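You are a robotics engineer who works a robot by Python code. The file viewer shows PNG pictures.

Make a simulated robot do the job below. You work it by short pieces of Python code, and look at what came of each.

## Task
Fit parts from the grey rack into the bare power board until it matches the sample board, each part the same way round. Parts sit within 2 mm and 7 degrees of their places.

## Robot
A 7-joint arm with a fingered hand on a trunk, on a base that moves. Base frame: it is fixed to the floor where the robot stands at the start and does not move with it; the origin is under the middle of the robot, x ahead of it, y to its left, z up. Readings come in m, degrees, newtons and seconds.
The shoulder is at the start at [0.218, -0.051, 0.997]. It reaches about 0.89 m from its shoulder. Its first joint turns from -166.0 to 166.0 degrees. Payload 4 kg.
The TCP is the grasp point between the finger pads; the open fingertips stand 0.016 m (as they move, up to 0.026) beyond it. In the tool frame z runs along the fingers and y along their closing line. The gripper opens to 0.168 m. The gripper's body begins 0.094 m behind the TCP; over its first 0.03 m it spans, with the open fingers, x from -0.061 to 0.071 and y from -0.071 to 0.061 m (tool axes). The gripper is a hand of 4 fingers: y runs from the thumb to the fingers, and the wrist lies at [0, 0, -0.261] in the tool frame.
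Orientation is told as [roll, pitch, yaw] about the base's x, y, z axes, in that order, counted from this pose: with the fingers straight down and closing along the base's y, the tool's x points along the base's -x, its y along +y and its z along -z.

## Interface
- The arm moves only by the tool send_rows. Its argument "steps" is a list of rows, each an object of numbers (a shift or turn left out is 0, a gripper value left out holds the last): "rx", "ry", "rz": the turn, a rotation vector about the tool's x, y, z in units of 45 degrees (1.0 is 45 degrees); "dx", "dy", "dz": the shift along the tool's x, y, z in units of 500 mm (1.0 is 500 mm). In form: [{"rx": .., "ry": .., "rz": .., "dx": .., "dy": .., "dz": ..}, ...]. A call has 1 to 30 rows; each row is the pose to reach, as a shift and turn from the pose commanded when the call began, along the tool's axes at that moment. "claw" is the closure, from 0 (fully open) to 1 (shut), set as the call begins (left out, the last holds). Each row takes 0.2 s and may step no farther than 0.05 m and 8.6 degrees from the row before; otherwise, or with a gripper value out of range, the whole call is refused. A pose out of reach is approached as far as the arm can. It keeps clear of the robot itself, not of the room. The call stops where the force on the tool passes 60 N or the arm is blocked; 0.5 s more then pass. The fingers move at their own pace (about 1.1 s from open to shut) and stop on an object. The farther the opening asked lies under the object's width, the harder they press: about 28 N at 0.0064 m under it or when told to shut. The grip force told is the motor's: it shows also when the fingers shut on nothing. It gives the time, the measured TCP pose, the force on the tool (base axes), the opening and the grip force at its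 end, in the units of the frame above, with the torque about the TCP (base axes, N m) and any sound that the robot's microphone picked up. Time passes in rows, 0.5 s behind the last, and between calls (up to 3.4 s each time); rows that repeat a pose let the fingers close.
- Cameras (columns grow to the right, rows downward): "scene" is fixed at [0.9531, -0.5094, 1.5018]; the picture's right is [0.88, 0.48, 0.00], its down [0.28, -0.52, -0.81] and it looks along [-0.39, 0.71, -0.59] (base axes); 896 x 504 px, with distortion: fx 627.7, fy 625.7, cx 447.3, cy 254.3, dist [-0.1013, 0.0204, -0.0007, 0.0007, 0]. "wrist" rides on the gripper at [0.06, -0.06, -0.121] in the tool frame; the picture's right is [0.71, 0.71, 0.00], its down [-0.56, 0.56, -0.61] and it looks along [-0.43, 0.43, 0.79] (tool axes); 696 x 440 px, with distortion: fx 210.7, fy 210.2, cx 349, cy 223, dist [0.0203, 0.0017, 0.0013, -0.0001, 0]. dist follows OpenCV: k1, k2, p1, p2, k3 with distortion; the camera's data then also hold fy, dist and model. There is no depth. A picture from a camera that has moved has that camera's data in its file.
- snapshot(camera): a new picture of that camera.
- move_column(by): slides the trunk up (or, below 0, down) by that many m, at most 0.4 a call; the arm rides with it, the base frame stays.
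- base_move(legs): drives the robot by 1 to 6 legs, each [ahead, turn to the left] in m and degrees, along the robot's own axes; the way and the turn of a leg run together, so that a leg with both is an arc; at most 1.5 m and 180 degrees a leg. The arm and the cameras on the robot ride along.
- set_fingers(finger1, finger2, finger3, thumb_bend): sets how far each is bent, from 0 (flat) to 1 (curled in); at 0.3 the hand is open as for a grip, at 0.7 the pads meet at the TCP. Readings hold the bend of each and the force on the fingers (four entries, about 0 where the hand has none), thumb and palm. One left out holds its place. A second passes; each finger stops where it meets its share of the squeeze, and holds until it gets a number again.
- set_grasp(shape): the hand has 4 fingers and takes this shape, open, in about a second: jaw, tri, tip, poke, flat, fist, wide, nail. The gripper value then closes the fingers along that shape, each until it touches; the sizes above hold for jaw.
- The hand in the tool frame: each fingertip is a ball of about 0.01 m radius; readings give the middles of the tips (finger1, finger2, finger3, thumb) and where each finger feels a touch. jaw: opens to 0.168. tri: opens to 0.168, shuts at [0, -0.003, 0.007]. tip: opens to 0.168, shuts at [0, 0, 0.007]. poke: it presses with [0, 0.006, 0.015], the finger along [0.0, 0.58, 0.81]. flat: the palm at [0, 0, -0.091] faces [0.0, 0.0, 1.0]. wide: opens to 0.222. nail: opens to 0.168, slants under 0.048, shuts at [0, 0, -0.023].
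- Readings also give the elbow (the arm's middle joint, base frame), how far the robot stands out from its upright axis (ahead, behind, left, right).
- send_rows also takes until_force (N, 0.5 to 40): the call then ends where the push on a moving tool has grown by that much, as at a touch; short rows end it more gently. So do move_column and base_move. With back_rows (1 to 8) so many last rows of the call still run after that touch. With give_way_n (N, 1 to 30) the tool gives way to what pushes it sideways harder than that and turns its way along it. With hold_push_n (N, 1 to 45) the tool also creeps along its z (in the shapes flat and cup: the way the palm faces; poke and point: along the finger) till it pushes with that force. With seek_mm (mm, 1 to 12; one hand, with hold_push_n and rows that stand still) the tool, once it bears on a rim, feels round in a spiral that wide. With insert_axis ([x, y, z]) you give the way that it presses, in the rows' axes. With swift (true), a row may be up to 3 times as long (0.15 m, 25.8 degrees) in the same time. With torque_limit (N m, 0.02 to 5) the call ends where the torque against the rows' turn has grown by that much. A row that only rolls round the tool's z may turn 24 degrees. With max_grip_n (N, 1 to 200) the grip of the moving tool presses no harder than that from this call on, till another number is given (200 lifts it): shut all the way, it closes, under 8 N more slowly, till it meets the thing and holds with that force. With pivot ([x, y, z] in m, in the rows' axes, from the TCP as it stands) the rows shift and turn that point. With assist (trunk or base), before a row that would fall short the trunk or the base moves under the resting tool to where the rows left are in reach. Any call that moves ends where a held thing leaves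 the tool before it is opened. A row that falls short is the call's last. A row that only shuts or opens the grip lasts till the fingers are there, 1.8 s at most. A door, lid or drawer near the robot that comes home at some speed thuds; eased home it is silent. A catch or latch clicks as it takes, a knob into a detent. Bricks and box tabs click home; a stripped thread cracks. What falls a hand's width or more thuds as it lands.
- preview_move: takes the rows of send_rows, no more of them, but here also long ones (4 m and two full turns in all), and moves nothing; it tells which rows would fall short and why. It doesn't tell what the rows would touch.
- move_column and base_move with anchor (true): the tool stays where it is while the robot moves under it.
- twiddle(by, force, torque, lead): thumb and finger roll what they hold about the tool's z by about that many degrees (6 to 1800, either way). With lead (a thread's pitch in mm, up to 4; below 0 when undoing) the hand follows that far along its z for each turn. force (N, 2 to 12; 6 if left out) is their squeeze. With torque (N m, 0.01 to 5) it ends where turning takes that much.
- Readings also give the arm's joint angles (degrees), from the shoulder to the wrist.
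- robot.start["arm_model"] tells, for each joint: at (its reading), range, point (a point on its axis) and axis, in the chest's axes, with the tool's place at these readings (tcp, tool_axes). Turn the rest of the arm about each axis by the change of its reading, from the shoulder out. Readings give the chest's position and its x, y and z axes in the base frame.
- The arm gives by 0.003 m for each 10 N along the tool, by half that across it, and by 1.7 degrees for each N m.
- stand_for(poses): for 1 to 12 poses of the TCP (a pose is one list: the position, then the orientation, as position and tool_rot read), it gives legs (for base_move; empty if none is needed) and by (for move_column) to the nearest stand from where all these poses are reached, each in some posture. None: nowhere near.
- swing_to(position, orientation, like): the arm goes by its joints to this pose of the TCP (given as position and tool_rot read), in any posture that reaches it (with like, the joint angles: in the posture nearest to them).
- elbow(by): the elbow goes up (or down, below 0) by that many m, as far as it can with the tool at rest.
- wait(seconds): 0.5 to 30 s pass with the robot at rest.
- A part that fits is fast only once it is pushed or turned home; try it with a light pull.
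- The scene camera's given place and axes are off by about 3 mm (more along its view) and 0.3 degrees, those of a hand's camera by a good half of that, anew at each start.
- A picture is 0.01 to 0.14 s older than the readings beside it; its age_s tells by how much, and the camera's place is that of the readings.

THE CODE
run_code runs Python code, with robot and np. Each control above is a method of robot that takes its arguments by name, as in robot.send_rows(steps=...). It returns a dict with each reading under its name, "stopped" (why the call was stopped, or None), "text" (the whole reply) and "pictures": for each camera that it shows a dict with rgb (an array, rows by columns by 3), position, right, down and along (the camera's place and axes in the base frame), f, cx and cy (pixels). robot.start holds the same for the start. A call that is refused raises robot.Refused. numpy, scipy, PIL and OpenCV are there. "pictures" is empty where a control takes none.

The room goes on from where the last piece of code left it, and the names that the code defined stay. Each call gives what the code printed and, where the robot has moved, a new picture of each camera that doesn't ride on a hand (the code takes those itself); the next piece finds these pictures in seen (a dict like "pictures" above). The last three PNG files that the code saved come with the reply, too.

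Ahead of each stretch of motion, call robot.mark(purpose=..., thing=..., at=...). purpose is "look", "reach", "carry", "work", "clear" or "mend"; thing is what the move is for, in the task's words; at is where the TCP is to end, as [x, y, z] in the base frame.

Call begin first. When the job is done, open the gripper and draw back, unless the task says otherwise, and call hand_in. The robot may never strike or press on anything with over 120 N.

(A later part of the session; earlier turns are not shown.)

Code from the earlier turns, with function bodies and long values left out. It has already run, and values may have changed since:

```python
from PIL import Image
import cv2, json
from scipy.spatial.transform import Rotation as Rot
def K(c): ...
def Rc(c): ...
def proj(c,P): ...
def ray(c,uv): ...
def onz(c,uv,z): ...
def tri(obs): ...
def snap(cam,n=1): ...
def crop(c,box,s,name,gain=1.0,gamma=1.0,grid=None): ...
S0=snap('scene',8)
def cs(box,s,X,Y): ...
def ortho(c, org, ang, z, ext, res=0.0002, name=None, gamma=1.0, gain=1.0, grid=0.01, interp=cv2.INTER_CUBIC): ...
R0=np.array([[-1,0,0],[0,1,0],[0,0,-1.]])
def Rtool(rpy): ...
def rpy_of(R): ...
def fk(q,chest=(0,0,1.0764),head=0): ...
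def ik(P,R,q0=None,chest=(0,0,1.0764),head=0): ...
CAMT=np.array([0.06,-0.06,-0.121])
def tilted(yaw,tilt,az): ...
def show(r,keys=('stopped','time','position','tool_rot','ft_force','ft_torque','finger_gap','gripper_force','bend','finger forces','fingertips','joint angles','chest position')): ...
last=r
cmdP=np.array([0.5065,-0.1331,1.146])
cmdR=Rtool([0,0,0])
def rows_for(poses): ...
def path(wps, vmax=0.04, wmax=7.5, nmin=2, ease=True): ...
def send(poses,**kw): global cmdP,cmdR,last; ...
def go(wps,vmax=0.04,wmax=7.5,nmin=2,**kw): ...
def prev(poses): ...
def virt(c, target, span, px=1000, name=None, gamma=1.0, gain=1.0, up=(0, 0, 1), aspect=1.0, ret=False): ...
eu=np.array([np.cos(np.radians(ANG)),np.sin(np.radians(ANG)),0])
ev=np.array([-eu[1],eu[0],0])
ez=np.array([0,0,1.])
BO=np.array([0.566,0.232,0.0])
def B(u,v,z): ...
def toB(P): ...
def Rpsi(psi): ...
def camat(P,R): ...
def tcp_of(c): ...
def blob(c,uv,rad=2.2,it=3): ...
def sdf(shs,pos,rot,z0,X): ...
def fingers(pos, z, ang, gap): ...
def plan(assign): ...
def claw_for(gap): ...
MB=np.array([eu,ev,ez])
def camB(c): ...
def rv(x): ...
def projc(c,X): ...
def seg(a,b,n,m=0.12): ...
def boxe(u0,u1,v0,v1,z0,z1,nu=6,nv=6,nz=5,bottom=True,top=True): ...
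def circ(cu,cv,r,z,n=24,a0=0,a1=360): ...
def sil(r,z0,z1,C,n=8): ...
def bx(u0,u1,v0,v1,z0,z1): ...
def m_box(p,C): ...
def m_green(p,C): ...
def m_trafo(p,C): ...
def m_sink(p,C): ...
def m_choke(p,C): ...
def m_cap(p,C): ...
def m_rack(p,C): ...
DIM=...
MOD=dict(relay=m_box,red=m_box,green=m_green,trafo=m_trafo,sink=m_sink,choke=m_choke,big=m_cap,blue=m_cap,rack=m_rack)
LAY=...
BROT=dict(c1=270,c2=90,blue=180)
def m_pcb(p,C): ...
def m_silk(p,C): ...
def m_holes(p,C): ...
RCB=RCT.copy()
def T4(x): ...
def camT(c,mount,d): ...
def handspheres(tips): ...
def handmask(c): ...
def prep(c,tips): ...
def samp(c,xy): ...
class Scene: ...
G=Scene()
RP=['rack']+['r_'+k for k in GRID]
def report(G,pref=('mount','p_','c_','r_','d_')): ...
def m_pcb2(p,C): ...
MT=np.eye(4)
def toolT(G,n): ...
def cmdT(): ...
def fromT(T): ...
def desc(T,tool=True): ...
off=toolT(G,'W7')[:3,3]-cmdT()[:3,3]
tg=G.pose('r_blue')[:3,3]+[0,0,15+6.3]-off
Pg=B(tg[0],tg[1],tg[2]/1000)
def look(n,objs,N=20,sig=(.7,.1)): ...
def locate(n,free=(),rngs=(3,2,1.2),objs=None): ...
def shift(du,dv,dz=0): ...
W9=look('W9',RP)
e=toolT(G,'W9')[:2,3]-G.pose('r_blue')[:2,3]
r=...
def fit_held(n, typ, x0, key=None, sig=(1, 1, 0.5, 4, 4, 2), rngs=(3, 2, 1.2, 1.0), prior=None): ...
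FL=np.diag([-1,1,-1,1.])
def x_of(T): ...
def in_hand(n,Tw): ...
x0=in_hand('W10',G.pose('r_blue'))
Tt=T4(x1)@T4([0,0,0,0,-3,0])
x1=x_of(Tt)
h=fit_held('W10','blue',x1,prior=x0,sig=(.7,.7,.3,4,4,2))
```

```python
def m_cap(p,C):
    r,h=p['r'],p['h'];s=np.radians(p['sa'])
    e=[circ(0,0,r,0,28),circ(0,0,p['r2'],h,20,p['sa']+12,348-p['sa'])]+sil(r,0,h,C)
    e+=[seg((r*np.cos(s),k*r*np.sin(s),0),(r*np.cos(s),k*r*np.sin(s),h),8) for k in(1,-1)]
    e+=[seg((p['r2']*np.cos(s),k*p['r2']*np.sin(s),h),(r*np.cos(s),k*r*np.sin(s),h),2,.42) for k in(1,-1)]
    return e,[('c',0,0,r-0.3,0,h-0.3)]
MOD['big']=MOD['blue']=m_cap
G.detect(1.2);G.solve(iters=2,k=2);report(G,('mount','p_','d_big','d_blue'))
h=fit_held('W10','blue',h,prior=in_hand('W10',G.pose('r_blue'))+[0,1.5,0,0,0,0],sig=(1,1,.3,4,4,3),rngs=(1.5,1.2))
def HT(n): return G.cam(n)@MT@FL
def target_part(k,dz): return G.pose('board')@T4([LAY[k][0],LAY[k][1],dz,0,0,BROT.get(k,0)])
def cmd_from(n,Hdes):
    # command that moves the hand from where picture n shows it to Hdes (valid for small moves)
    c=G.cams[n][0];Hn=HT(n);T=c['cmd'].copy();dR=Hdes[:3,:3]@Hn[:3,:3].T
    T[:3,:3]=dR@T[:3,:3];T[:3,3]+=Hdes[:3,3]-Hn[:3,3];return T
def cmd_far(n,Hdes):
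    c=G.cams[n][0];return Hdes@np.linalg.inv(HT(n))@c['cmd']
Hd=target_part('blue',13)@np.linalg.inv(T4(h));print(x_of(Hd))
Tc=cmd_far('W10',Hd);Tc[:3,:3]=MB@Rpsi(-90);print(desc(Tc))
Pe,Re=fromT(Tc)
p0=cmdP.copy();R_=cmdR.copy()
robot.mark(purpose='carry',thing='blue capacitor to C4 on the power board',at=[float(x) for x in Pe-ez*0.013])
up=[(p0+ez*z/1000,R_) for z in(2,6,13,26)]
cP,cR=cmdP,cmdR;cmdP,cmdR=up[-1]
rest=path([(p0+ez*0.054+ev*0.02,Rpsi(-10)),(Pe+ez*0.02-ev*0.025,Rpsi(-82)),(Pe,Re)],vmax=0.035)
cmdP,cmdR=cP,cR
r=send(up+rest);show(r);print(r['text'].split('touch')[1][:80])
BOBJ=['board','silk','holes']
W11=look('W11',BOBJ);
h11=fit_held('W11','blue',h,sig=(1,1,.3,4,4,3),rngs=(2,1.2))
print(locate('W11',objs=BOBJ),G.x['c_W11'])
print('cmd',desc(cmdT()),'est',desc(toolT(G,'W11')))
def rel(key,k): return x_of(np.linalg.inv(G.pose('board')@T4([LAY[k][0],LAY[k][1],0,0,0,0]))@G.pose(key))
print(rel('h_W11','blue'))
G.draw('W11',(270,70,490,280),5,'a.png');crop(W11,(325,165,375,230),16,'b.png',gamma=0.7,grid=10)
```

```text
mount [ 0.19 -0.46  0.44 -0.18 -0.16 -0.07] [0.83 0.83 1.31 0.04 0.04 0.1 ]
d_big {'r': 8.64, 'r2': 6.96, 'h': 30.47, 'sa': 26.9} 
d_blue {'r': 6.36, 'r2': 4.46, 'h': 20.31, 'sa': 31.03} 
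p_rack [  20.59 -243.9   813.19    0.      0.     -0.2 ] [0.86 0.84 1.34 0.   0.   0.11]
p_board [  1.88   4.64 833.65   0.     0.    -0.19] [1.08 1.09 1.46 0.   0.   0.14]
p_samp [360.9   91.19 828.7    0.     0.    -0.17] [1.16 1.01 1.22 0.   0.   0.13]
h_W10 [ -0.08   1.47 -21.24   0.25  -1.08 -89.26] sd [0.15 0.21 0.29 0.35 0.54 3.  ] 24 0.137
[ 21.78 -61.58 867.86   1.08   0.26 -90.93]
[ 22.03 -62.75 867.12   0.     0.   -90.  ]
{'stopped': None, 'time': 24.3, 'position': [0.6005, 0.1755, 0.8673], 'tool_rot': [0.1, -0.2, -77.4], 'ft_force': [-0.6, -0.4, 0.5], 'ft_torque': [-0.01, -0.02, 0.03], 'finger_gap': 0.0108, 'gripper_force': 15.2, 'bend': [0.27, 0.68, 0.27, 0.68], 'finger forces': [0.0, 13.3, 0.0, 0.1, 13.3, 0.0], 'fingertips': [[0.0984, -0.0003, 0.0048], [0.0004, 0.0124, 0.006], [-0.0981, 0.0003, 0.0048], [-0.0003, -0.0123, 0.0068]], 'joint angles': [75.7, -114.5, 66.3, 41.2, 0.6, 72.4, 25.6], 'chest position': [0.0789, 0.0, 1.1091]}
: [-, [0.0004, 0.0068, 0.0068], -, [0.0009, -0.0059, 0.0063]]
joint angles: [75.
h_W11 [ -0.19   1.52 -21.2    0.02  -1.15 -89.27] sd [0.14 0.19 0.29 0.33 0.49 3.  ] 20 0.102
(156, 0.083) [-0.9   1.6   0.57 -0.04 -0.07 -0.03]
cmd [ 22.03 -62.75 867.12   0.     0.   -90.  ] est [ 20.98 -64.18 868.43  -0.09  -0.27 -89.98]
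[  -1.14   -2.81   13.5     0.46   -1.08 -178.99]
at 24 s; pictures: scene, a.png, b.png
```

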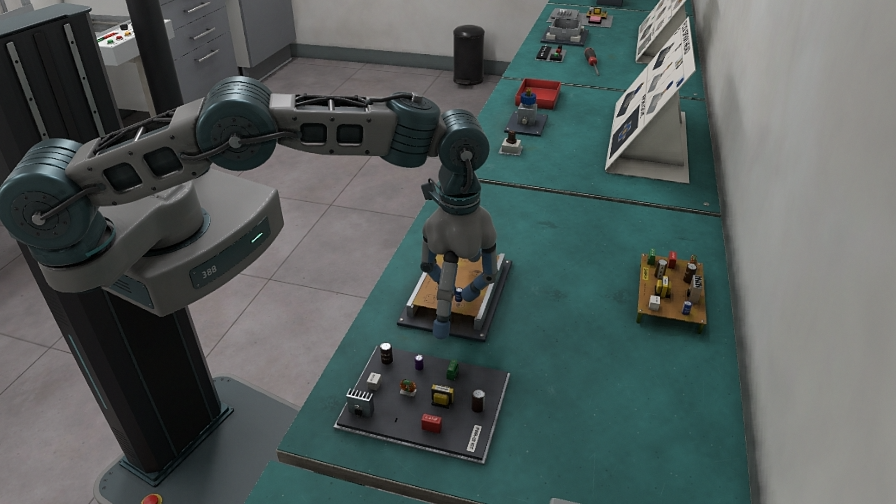

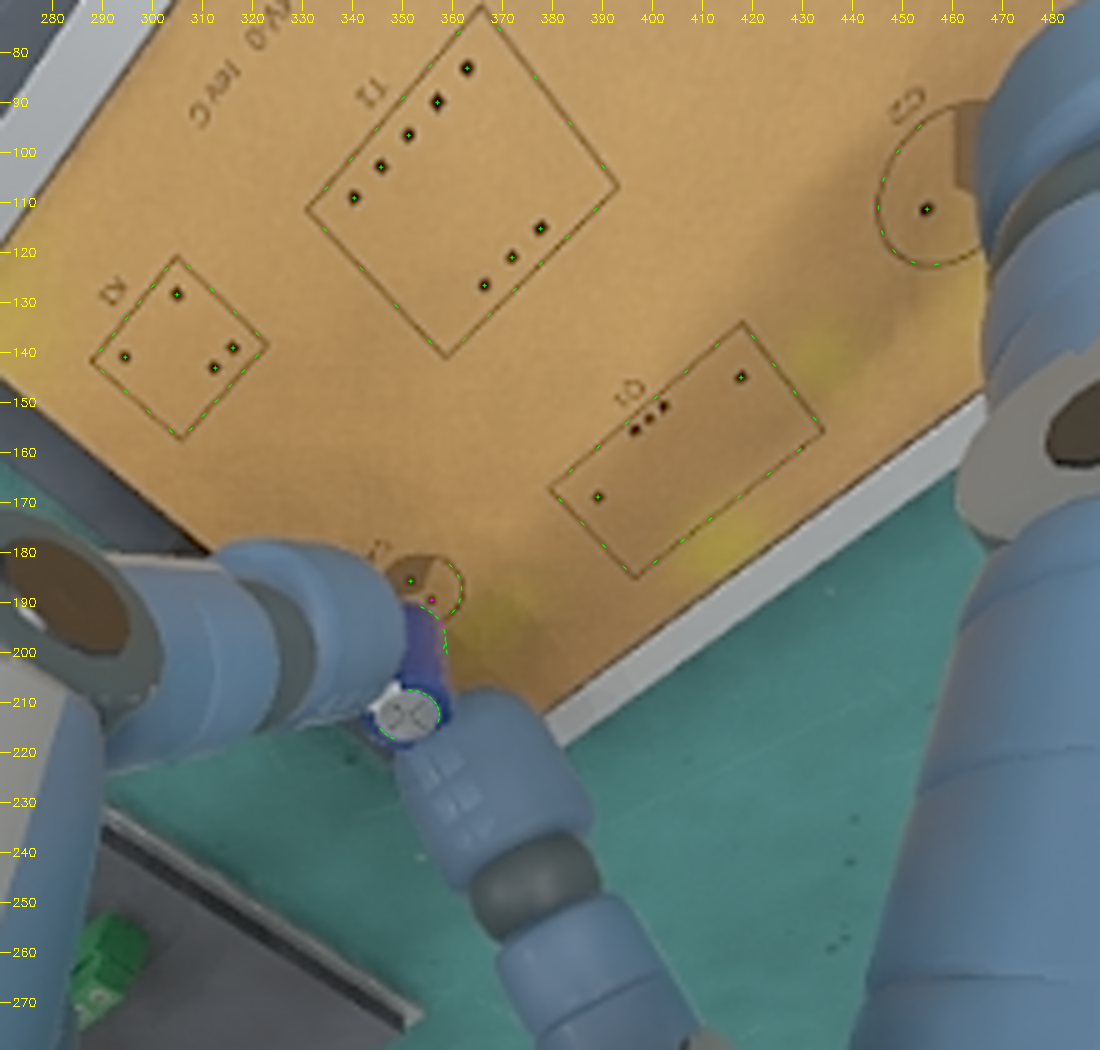

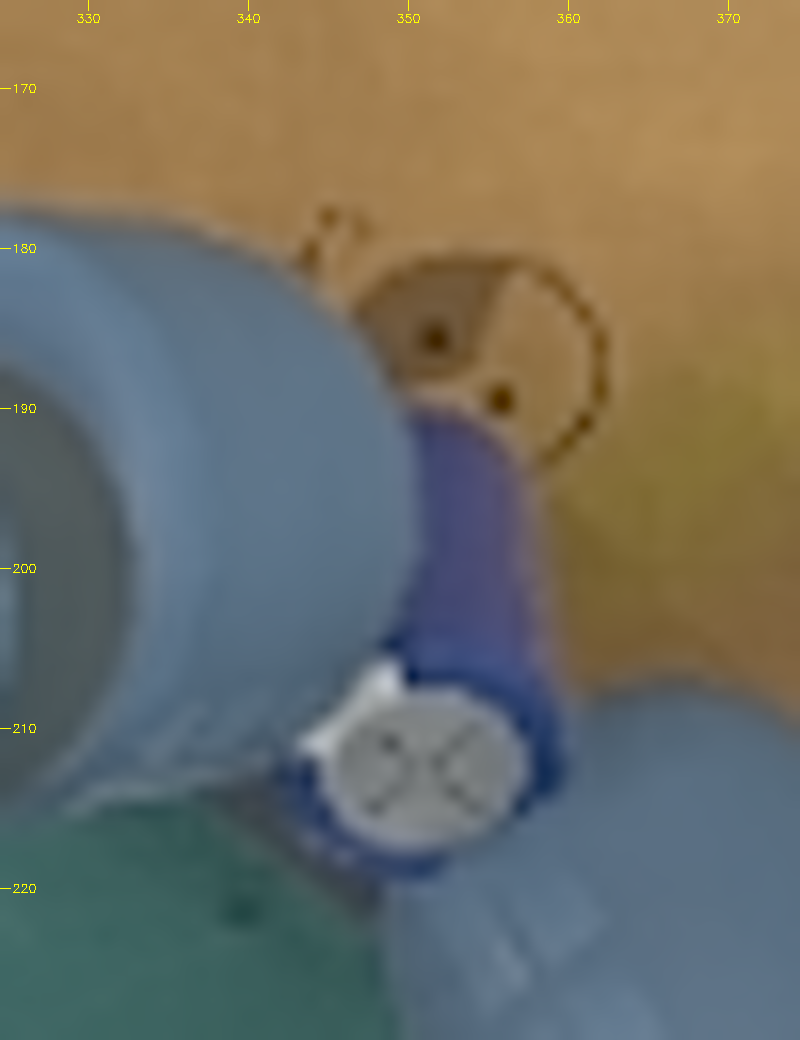

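```python
def aim(n,key,k,dz,duv=(0,0)):
    Hd=T4([duv[0],duv[1],0,0,0,0])@target_part(k,dz)@np.linalg.inv(T4(G.x[key]));return fromT(cmd_from(n,Hd))
def measure(n,typ,k,h,objs,sig=(.5,.5,.3,3,3,2),rngs=(1.5,1.0),prior=None):
    c=look(n,objs);x=fit_held(n,typ,h,sig=sig,rngs=rngs,prior=prior)
    print(locate(n,objs=objs),G.x['c_'+n]);x=fit_held(n,typ,x,sig=sig,rngs=(1.0,),prior=h if prior is None else prior)
    print('cmd',desc(cmdT()),'est',desc(toolT(G,n)));print('REL',rel('h_'+n,k));return x
Pn,Rn=aim('W11','h_W11','blue',8)
r=go([(Pn,Rn)],nmin=2);show(r)
h12=measure('W12','blue','blue',h11,BOBJ,prior=h)
G.draw('W12',(325,165,375,230),14,'a.png')
S=snap('scene',8);crop(S,(430,270,490,320),16,'b.png',gamma=0.7)
```

```text
{'stopped': None, 'time': 25.8, 'position': [0.603, 0.1788, 0.8625], 'tool_rot': [0.9, 0.8, -78.4], 'ft_force': [0.3, 0.2, 0.1], 'ft_torque': [-0.01, -0.02, -0.01], 'finger_gap': 0.0108, 'gripper_force': 14.8, 'bend': [0.27, 0.68, 0.27, 0.68], 'finger forces': [0.0, 13.3, 0.1, 0.0, 13.4, 0.0], 'fingertips': [[0.0984, -0.0003, 0.0048], [0.0004, 0.0124, 0.006], [-0.0981, 0.0003, 0.0048], [-0.0003, -0.0123, 0.0068]], 'joint angles': [76.7, -115.3, 66.7, 41.5, -0.5, 70.6, 27.3], 'chest position': [0.0792, 0.0002, 1.1091]}
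h_W12 [ -0.22   1.47 -21.2   -0.05  -1.3  -89.27] sd [0.14 0.18 0.28 0.33 0.49 2.  ] 20 0.066
(148, 0.08) [-0.18  0.39  0.72 -0.04 -0.23  0.04]
h_W12 [ -0.22   1.47 -21.2   -0.06  -1.3  -89.27] sd [0.14 0.18 0.28 0.33 0.49 2.  ] 20 0.066
cmd [ 22.78 -60.09 861.58   1.07   0.47 -91.  ] est [ 22.57 -61.08 863.05   0.73   0.58 -90.86]
REL [   0.7     0.62    8.15   -0.46   -0.39 -179.87]
at 26 s; pictures: scene, a.png, b.png
```

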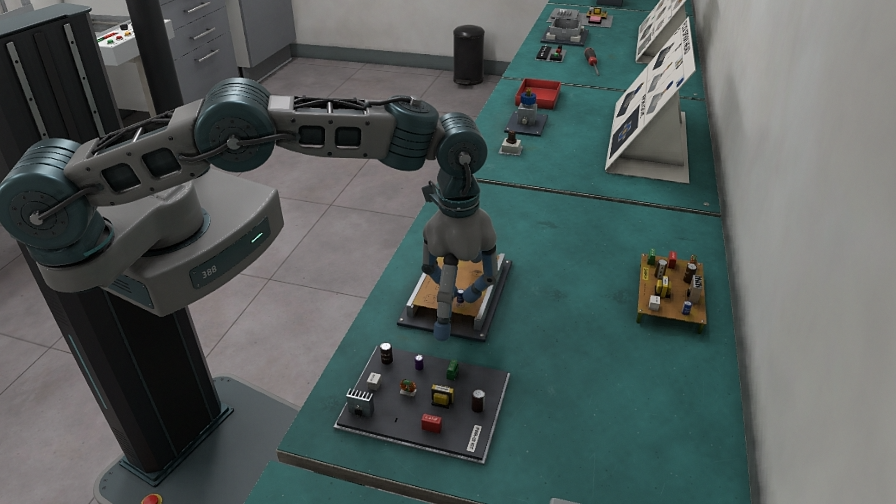

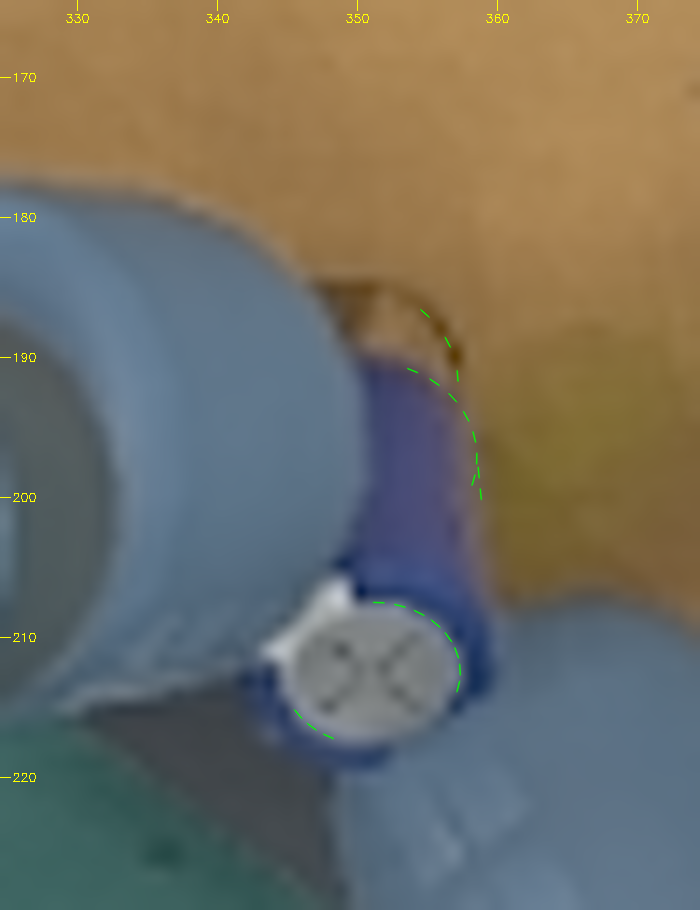

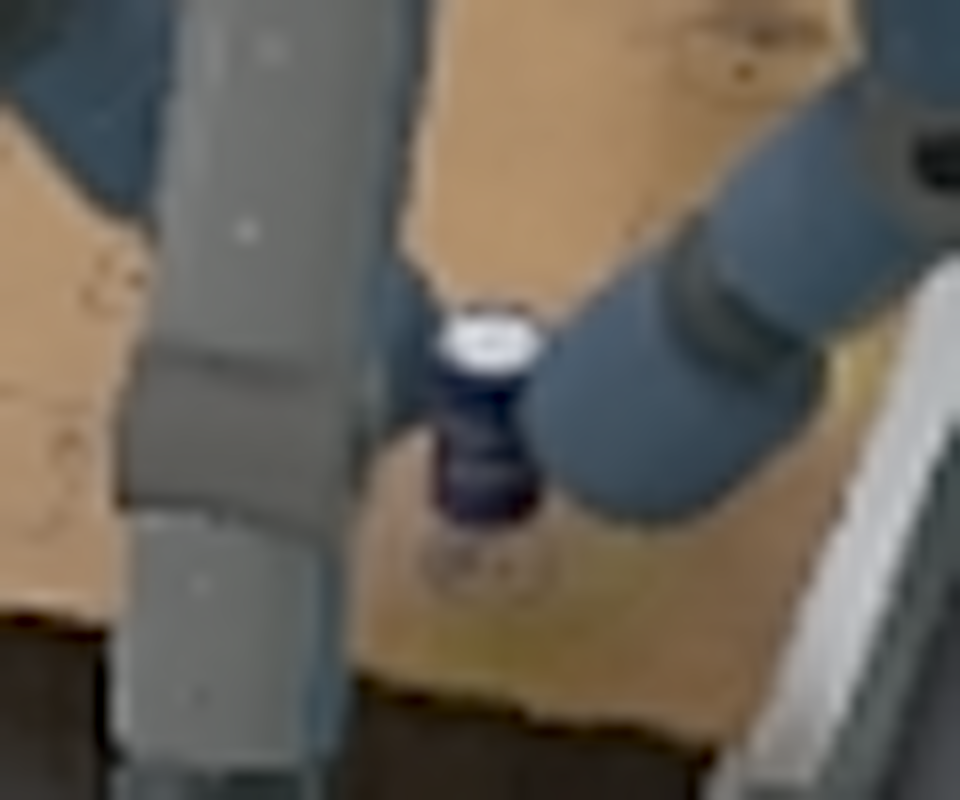

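```python
def aim_t(n,key,k,dz,duv=(0,0)):
    # translation only: bring the pin tips (4 mm under the base) over the holes
    T=np.linalg.inv(G.pose('board')@T4([LAY[k][0],LAY[k][1],0,0,0,0]))@G.pose(key);tip=(T@[0,0,-4,1])[:3]
    d=np.array([duv[0]-tip[0],duv[1]-tip[1],dz-T[2,3]]);Tc=G.cams[n][0]['cmd'].copy();Tc[:3,3]+=G.pose('board')[:3,:3]@d;return fromT(Tc)
rows=[aim_t('W12','h_W12','blue',z) for z in(7.5,6.5,5.2,3.9,2.6,1.3,0.3,-0.7)]
robot.mark(purpose='carry',thing='blue capacitor into C4',at=[float(x) for x in rows[-1][0]])
r=send(rows,until_force=2.5);print(r['text'])
h13=measure('W13','blue','blue',h12,BOBJ,prior=h)
G.draw('W13',(325,165,375,230),14,'a.png')
S=snap('scene',8);crop(S,(430,270,490,320),16,'b.png',gamma=0.7)
```

```text
time: 27.5
position: [0.6017, 0.1769, 0.8592]
tool_rot: [0.9, 0.8, -78.4]
ft_force: [-0.8, 0.0, 0.0]
ft_torque: [-0.01, -0.01, -0.01]
finger_gap: 0.0115
gripper_force: 14.9
shape: tip
bend: [0.27, 0.69, 0.27, 0.67]
finger forces: [0.1, 14.0, 0.0, 0.0, 14.0, 0.0]
fingertips: [[0.0984, -0.0003, 0.0048], [0.0001, 0.013, 0.0051], [-0.0981, 0.0003, 0.0048], [-0.0008, -0.0125, 0.0059]]
touch: [-, [0.0007, 0.0077, 0.0044], -, [0.001, -0.0062, 0.007]]
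joint angles: [77.2, -115.6, 66.9, 42.1, -0.5, 69.9, 27.2]
elbow: [0.3758, -0.0054, 1.1834]
joints allow a turn about the tool's z of: [140.0, -200.0]
trunk travel left (down, up): [-0.593, -0.003]
robot x, y, heading: [0.0802, 0.0022, 0.1]
stands out: [0.587, 0.255, 0.287, 0.267]
chest position: [0.0791, 0.0001, 1.1091]
chest axes: [[1.0, 0.0, 0.0], [0.0, 1.0, 0.0], [0.0, 0.0, 1.0]]
stopped in row 6: the force on the tool changed by as much as was asked; the commanded pose now lies on the row's line, as far along as the tool got
h_W13 [ -0.13   1.25 -21.23  -0.38  -0.5  -89.27] sd [0.14 0.17 0.28 0.33 0.51 2.  ] 20 0.101
(149, 0.085) [-0.39  1.26  0.52 -0.06 -0.14 -0.04]
h_W13 [ -0.13   1.25 -21.22  -0.37  -0.51 -89.27] sd [0.14 0.17 0.28 0.33 0.51 2.  ] 21 0.099
cmd [ 22.11 -60.74 852.73   1.07   0.47 -91.  ] est [ 21.15 -62.48 859.32   0.75   0.52 -90.84]
REL [  -0.93   -0.9     4.39   -0.72    0.42 -179.85]
at 28 s; pictures: scene, a.png, b.png
```

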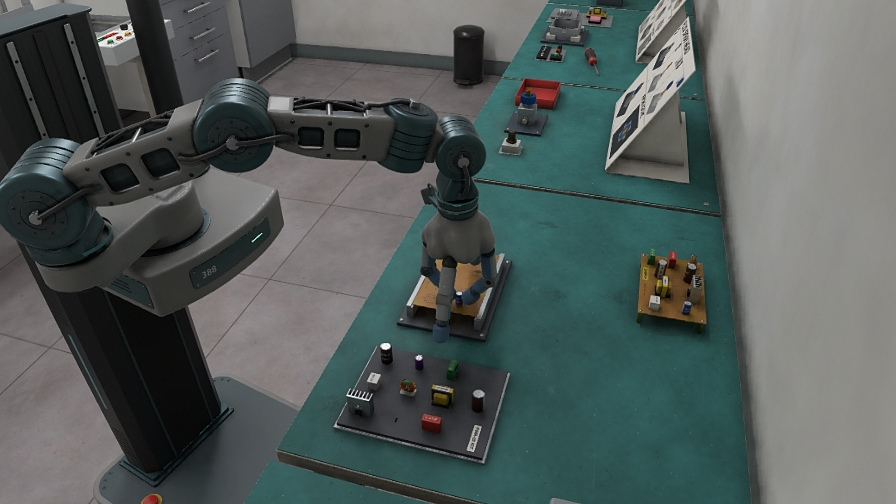

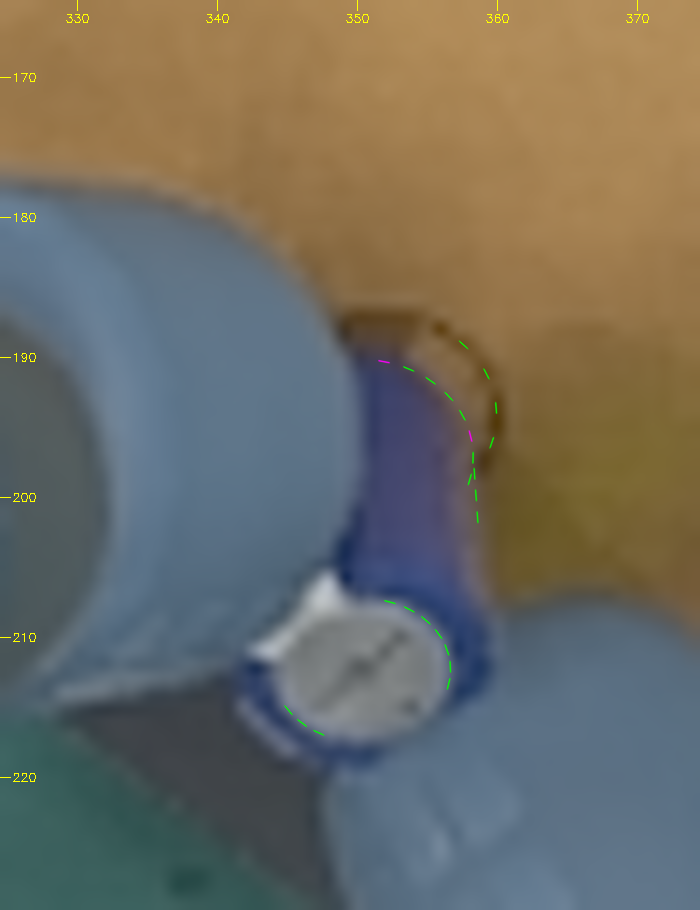

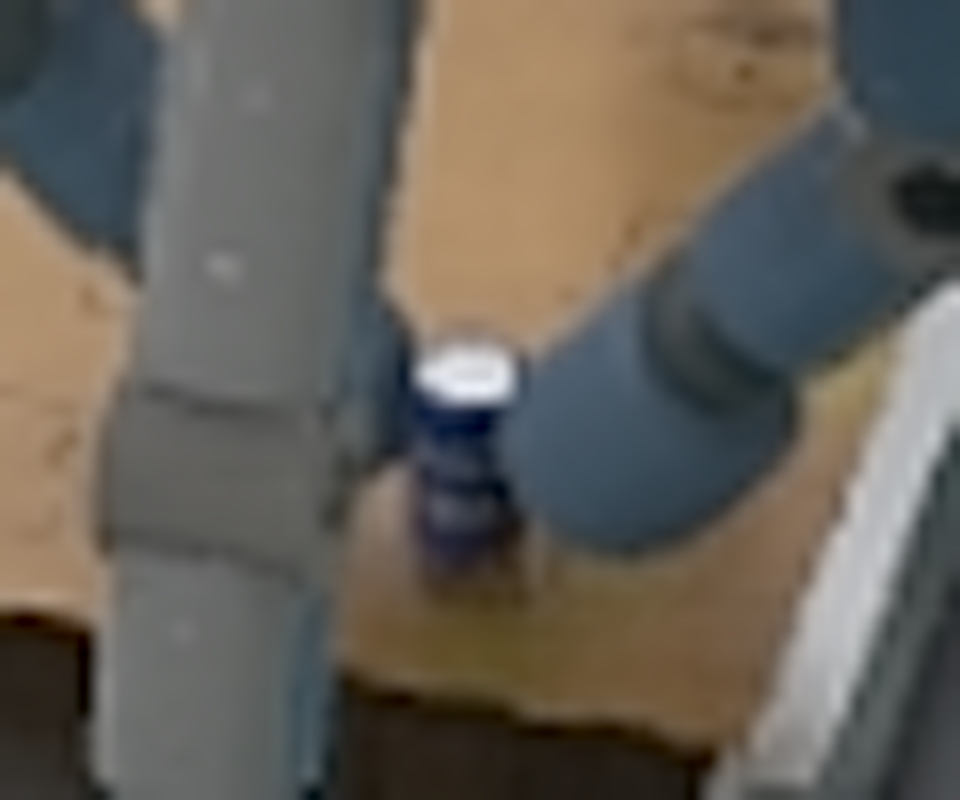

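```python
def resync(n,offz=1.4):
    global cmdP
    z=toolT(G,n)[2,3]-offz;cmdP=cmdP.copy();cmdP[2]=z/1000;G.cams[n][0]['cmd']=cmdT()
resync('W13')
r=send([(shift(0.5,0.5,0.4),cmdR)]);show(r)
h14=measure('W14','blue','blue',h13,BOBJ,prior=h)
```

```text
{'stopped': None, 'time': 28.1, 'position': [0.6016, 0.177, 0.862], 'tool_rot': [0.9, 0.8, -78.4], 'ft_force': [0.2, 1.0, 0.4], 'ft_torque': [0.01, 0.0, 0.02], 'finger_gap': 0.0115, 'gripper_force': 14.9, 'bend': [0.27, 0.69, 0.27, 0.67], 'finger forces': [0.1, 14.0, 0.0, 0.1, 14.0, 0.0], 'fingertips': [[0.0984, -0.0003, 0.0048], [0.0001, 0.013, 0.0051], [-0.0981, 0.0003, 0.0048], [-0.0008, -0.0125, 0.0059]], 'joint angles': [76.8, -115.3, 66.7, 42.0, -0.5, 70.2, 27.2], 'chest position': [0.0793, 0.0002, 1.1091]}
h_W14 [ -0.14   1.4  -21.2   -0.34  -0.06 -89.27] sd [0.13 0.18 0.28 0.33 0.51 2.  ] 20 0.125
(148, 0.086) [-0.97  0.95  0.17 -0.11 -0.17 -0.08]
h_W14 [ -0.14   1.4  -21.2   -0.34  -0.06 -89.27] sd [0.14 0.18 0.28 0.33 0.51 2.  ] 20 0.127
cmd [ 22.61 -60.24 858.32   1.07   0.47 -91.  ] est [ 22.4  -62.06 861.2    0.76   0.53 -90.84]
REL [   0.47   -0.45    6.3    -0.69    0.89 -179.85]
at 28 s; pictures: scene
```

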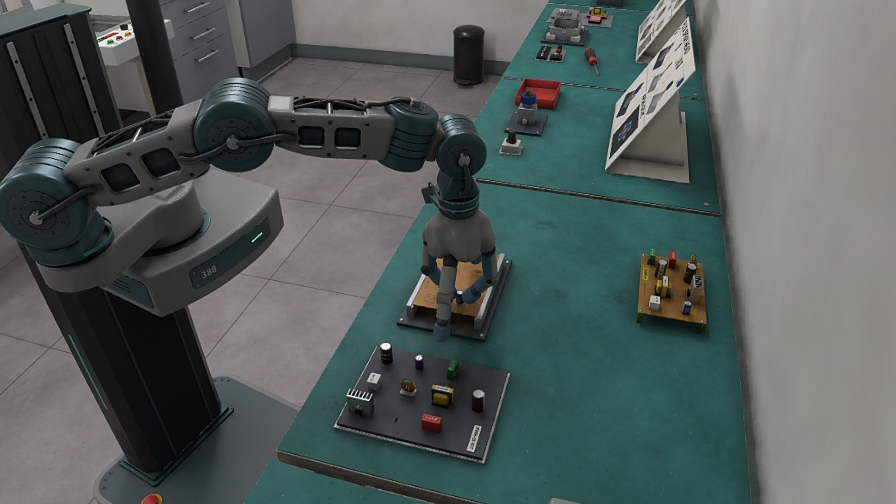

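```python
rows=[(shift(-0.1,0.3,-z),cmdR) for z in(0.8,1.6,2.4,3.4,4.6,5.8,6.8)]
r=send(rows,until_force=2.5);show(r);print(r['text'].split('\n')[-1])
h15=measure('W15','blue','blue',h14,BOBJ,prior=h)
G.draw('W15',(325,165,375,230),14,'a.png')
S=snap('scene',8);crop(S,(430,270,490,320),16,'b.png',gamma=0.7)
```

```text
{'stopped': "stopped in row 6: the force on the tool changed by as much as was asked; the commanded pose now lies on the row's line, as far along as the tool got", 'time': 29.8, 'position': [0.6009, 0.1792, 0.8587], 'tool_rot': [0.9, 0.8, -78.4], 'ft_force': [-0.4, 0.2, 0.5], 'ft_torque': [0.03, 0.02, 0.01], 'finger_gap': 0.0116, 'gripper_force': 15.2, 'bend': [0.27, 0.69, 0.27, 0.67], 'finger forces': [0.0, 14.1, 0.0, 0.0, 14.1, 0.1], 'fingertips': [[0.0984, -0.0003, 0.0048], [0.0001, 0.013, 0.0051], [-0.0981, 0.0003, 0.0048], [-0.0008, -0.0125, 0.0059]], 'joint angles': [76.6, -115.2, 66.9, 42.1, -0.5, 69.9, 27.3], 'chest position': [0.0791, 0.0001, 1.1091]}
stopped in row 6: the force on the tool changed by as much as was asked; the commanded pose now lies on the row's line, as far along as the tool got
h_W15 [ -0.18   1.35 -21.18  -0.39   0.07 -89.26] sd [0.13 0.18 0.28 0.33 0.49 2.  ] 22 0.157
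(146, 0.083) [ 0.57 -0.78  0.52 -0.   -0.11 -0.08]
h_W15 [ -0.18   1.35 -21.18  -0.4    0.06 -89.27] sd [0.13 0.18 0.28 0.33 0.49 2.  ] 22 0.157
cmd [ 22.51 -59.94 851.52   1.07   0.47 -91.  ] est [ 22.21 -60.87 859.02   0.75   0.58 -90.84]
REL [   0.22    0.79    4.14   -0.8     0.99 -179.86]
at 30 s; pictures: scene, a.png, b.png
```

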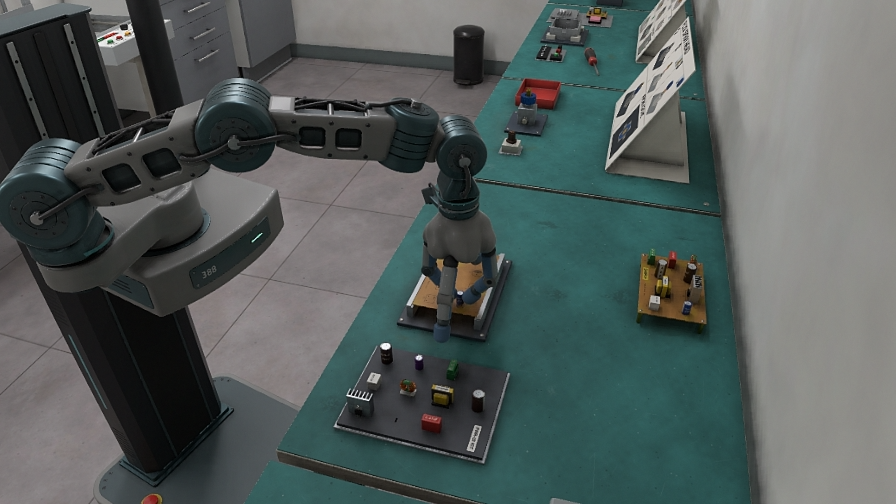

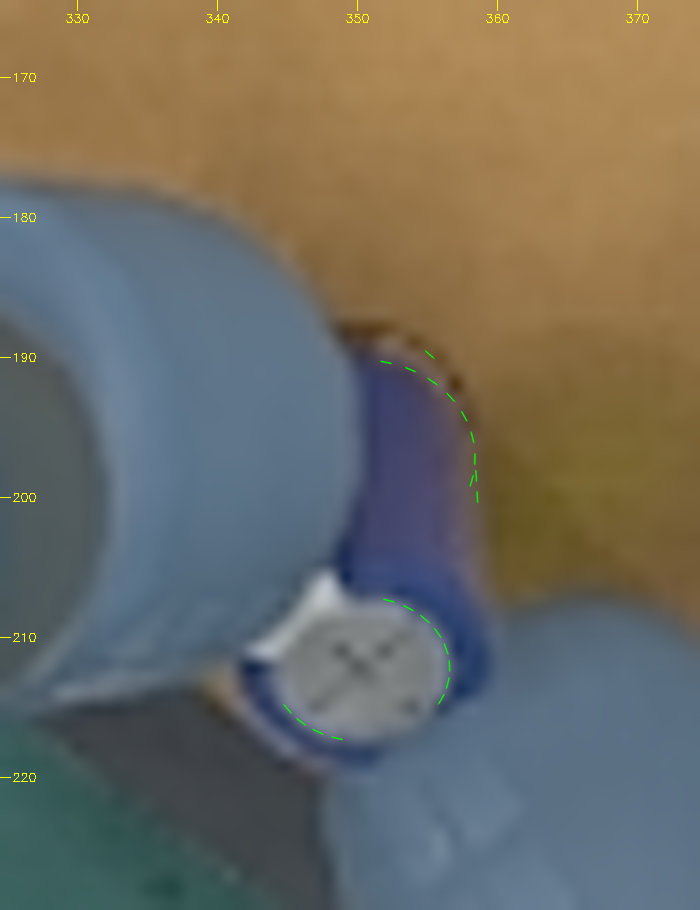

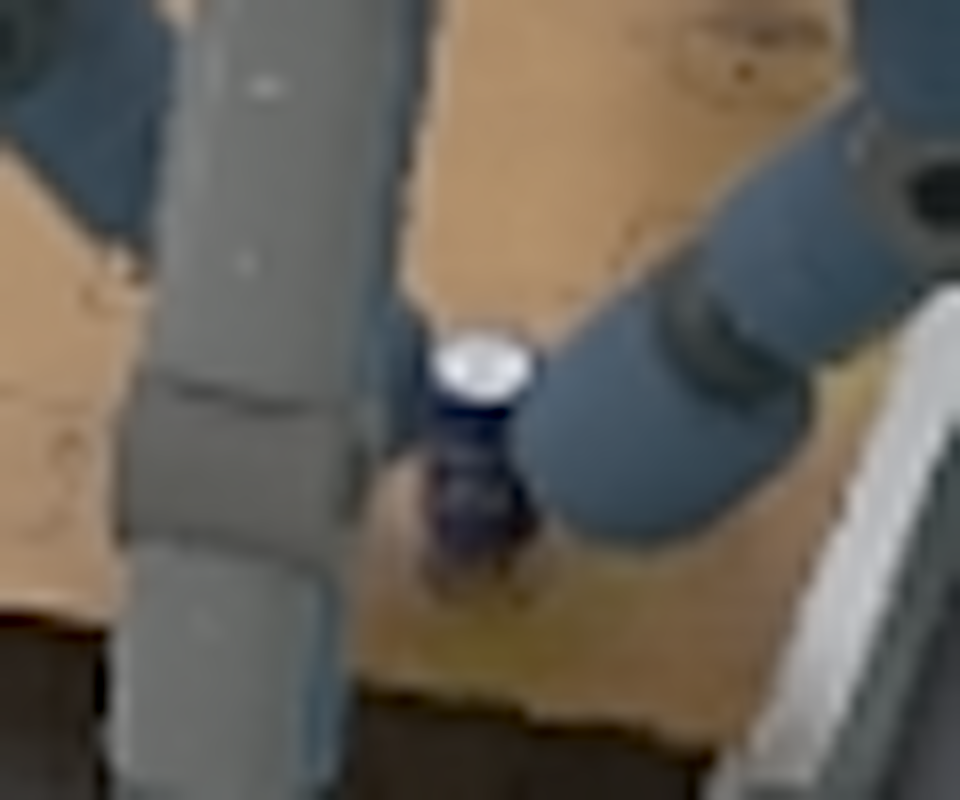

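```python
resync('W15')
r=send([(cmdP,cmdR)]*3,hold_push_n=4,seek_mm=2);print(r['text'])
h16=measure('W16','blue','blue',h15,BOBJ,prior=h,rngs=(3,2,1.2),sig=(.7,.7,.7,5,5,2))
G.draw('W16',(325,165,375,230),14,'a.png')
S=snap('scene',8);crop(S,(430,270,490,320),16,'b.png',gamma=0.7)
```

```text
time: 46.9
position: [0.6008, 0.1779, 0.8579]
tool_rot: [1.0, 0.8, -78.4]
ft_force: [0.9, 0.3, 2.8]
mean force: [-0.07, -0.04, 1.99]
ft_torque: [0.01, 0.02, -0.01]
finger_gap: 0.0121
gripper_force: 14.9
shape: tip
bend: [0.27, 0.69, 0.27, 0.67]
finger forces: [0.1, 14.4, 0.0, 0.0, 13.8, 0.1]
fingertips: [[0.0984, -0.0003, 0.0048], [0.0001, 0.013, 0.0051], [-0.0981, 0.0003, 0.0048], [-0.0006, -0.0126, 0.0057]]
touch: [-, [0.0014, 0.006, 0.0052], -, [0.0017, -0.0067, 0.0054]]
joint angles: [75.4, -114.1, 65.2, 45.4, -0.5, 68.1, 27.4]
elbow: [0.3779, -0.0018, 1.1871]
joints allow a turn about the tool's z of: [140.0, -200.0]
the tool went since the first touch: [0.0005, -0.0006, -0.0001]
trunk travel left (down, up): [-0.593, -0.003]
robot x, y, heading: [0.0802, 0.0022, 0.1]
stands out: [0.588, 0.255, 0.288, 0.267]
chest position: [0.079, 0.0001, 1.1092]
chest axes: [[1.0, 0.0, 0.0001], [0.0, 1.0, 0.0], [-0.0001, 0.0, 1.0]]
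h_W16 [ -0.61   1.83 -20.66  -0.28   1.63 -89.25] sd [0.21 0.27 0.54 0.36 0.5  2.  ] 23 0.184
(146, 0.084) [ 0.59 -0.69  1.18  0.   -0.08 -0.05]
h_W16 [ -0.61   1.83 -20.66  -0.3    1.65 -89.26] sd [0.21 0.27 0.54 0.36 0.5  2.  ] 23 0.189
cmd [ 22.51 -59.94 857.62   1.07   0.47 -91.  ] est [ 22.18 -61.24 858.04   0.81   0.65 -90.77]
REL [   0.7     0.87    3.69   -0.78    2.64 -179.79]
at 47 s; pictures: scene, a.png, b.png
```

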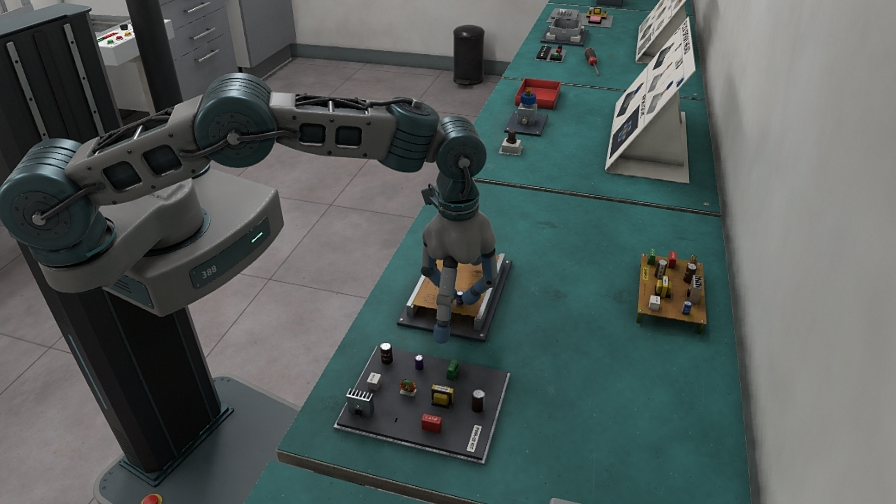

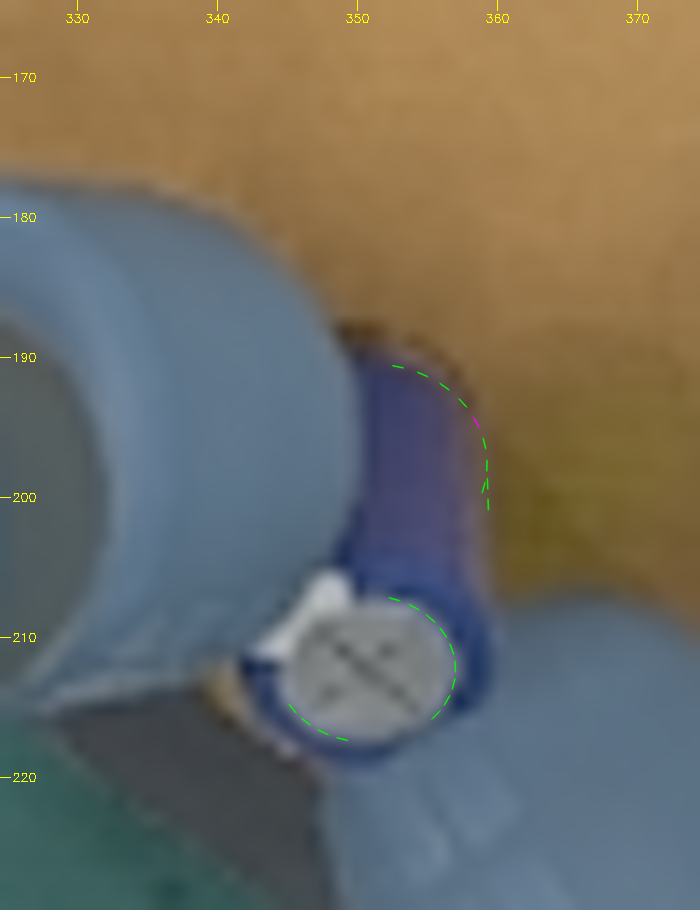

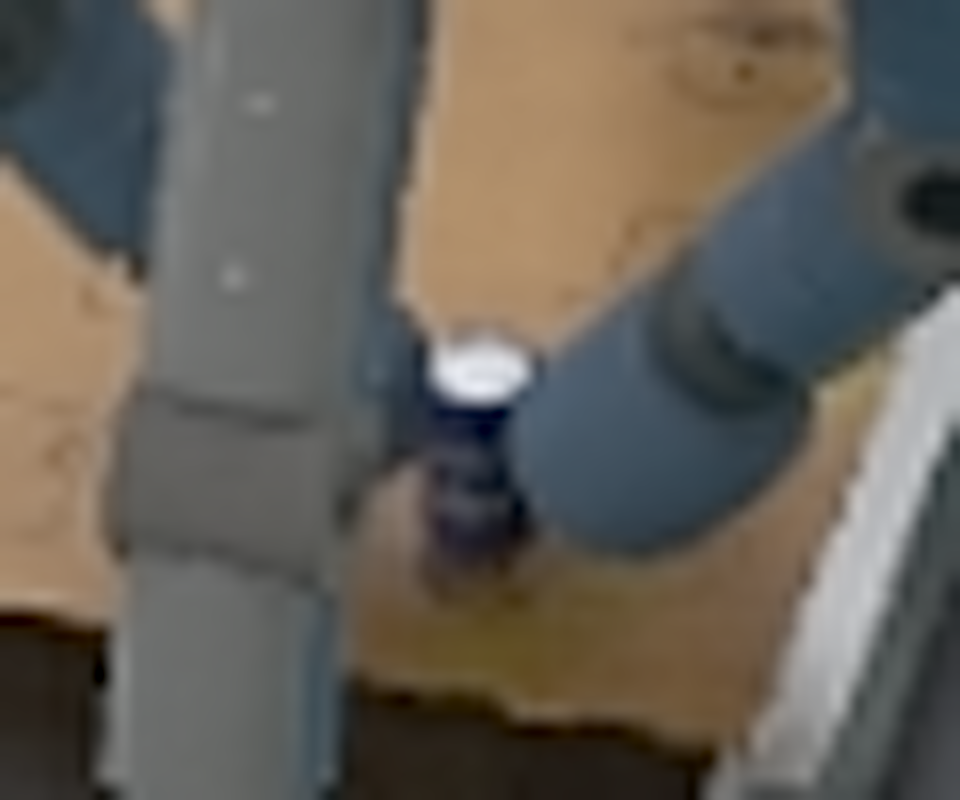

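```python
HELD=[k for k in G.x if k.startswith('h_')]
def globalfit(iters=2):
    keep=G.obs;G.obs=[o for o in keep if not o['o'].startswith('h_')]
    G.solve([k for k in G.x if not k.startswith('h_')],iters=iters,k=2);G.obs=keep
G.cams['S0']=(S0,RP+['board','silk']);G.add('c_S0',np.zeros(6),[3,3,5,.3,.3,.3])
print(locate('S0',rngs=(3,2,1.2,1.0)),G.x['c_S0'])
globalfit();report(G,('mount','p_','c_','d_blue'))
G.draw('S0',(395,235,520,345),9,'a.png')
S16=prep(snap('scene',16),None);G.cams['S16']=(S16,[]);G.add('c_S16',G.x['c_S0'],1e-5)
def pj(n,X):
    T=np.linalg.inv(G.cam(n));X=np.atleast_2d(X);return projc(G.cams[n][0],X[:,:3]@T[:3,:3].T+T[:3,3])
def overlay(n,box,z,curves,name,gamma=0.7):
    a=crop(G.cams[n][0],box,z,None,gamma=gamma,grid=5 if z>12 else 10)
    for X,col in curves:
        P=(pj(n,X)-box[:2]+.5)*z-.5
        for p in P: cv2.circle(a,tuple(np.round(p*16).astype(int).tolist()),16,col,-1,cv2.LINE_AA,4)
    if name: Image.fromarray(a).save(name)
    return a
def tr(T,X): X=np.atleast_2d(X);return X[:,:3]@T[:3,:3].T+T[:3,3]
d=G.dims('blue');Tp=G.pose('h_W16');Tb=target_part('blue',0)
cur=[(tr(Tp,circ(0,0,d['r'],0,30)),(0,255,0)),(tr(Tp,circ(0,0,d['r2'],d['h'],30)),(255,0,0)),(tr(Tb,circ(0,0,6.7,0,30)),(255,255,0)),(tr(Tb,[(2.5,0,0),(-2.5,0,0)]),(0,255,255))]
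a=overlay('S16',(448,285,472,312),30,cur,None);b=overlay('S0',(448,285,472,312),30,cur[2:],None)
Image.fromarray(np.hstack([a,b])).save('b.png')
print(rel('h_W16','blue'))
```

```text
(922, 0.323) [ 2.74 -7.35 -8.45 -0.36 -0.    0.32]
mount [ 0.64 -0.77  1.45 -0.14 -0.23 -0.04] [0.44 0.5  1.22 0.04 0.03 0.09]
d_blue {'r': 6.32, 'r2': 4.48, 'h': 20.36, 'sa': 30.92} 
p_rack [  20.11 -244.31  811.89    0.      0.     -0.19] [0.37 0.45 1.25 0.   0.   0.09]
p_board [  1.32   5.71 832.95   0.     0.    -0.23] [0.52 0.42 1.25 0.   0.   0.09]
c_W4 [ 0.35 -0.24 -0.62  0.03  0.03  0.04] 
c_W5 [-0.15  0.02 -0.22  0.01  0.   -0.06] 
c_W7 [ 0.5  -0.75  0.6  -0.04 -0.01 -0.02] 
p_samp [361.26  91.53 827.78   0.     0.    -0.23] [1.   0.69 1.08 0.   0.   0.11]
c_W2 [ 0.79 -0.04  0.66  0.06 -0.05 -0.13] 
c_W3 [-0.87 -0.01 -0.62  0.06 -0.03  0.08] 
c_W8 [ 0.66  0.46  0.37  0.05  0.04 -0.02] 
c_W9 [-0.61 -0.24  0.03 -0.02  0.18  0.01] 
c_W10 [-0.53 -0.22 -0.1  -0.05  0.2  -0.01] 
c_W11 [-0.69  1.25 -0.04 -0.03  0.    0.03] 
c_W12 [-0.01  0.05  0.11 -0.02 -0.15  0.09] 
c_W13 [-0.22  0.91 -0.08 -0.05 -0.06  0.01] 
c_W14 [-0.78  0.61 -0.43 -0.09 -0.1  -0.03] 
c_W15 [ 0.76 -1.12 -0.09  0.01 -0.05 -0.03] 
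c_W16 [ 0.78 -1.04  0.57  0.02 -0.    0.01] 
c_S0 [ 1.17 -3.71 -9.55 -0.17  0.05  0.24] 
[   0.71    0.87    3.67   -0.78    2.67 -179.77]
at 47 s; pictures: a.png, b.png
```

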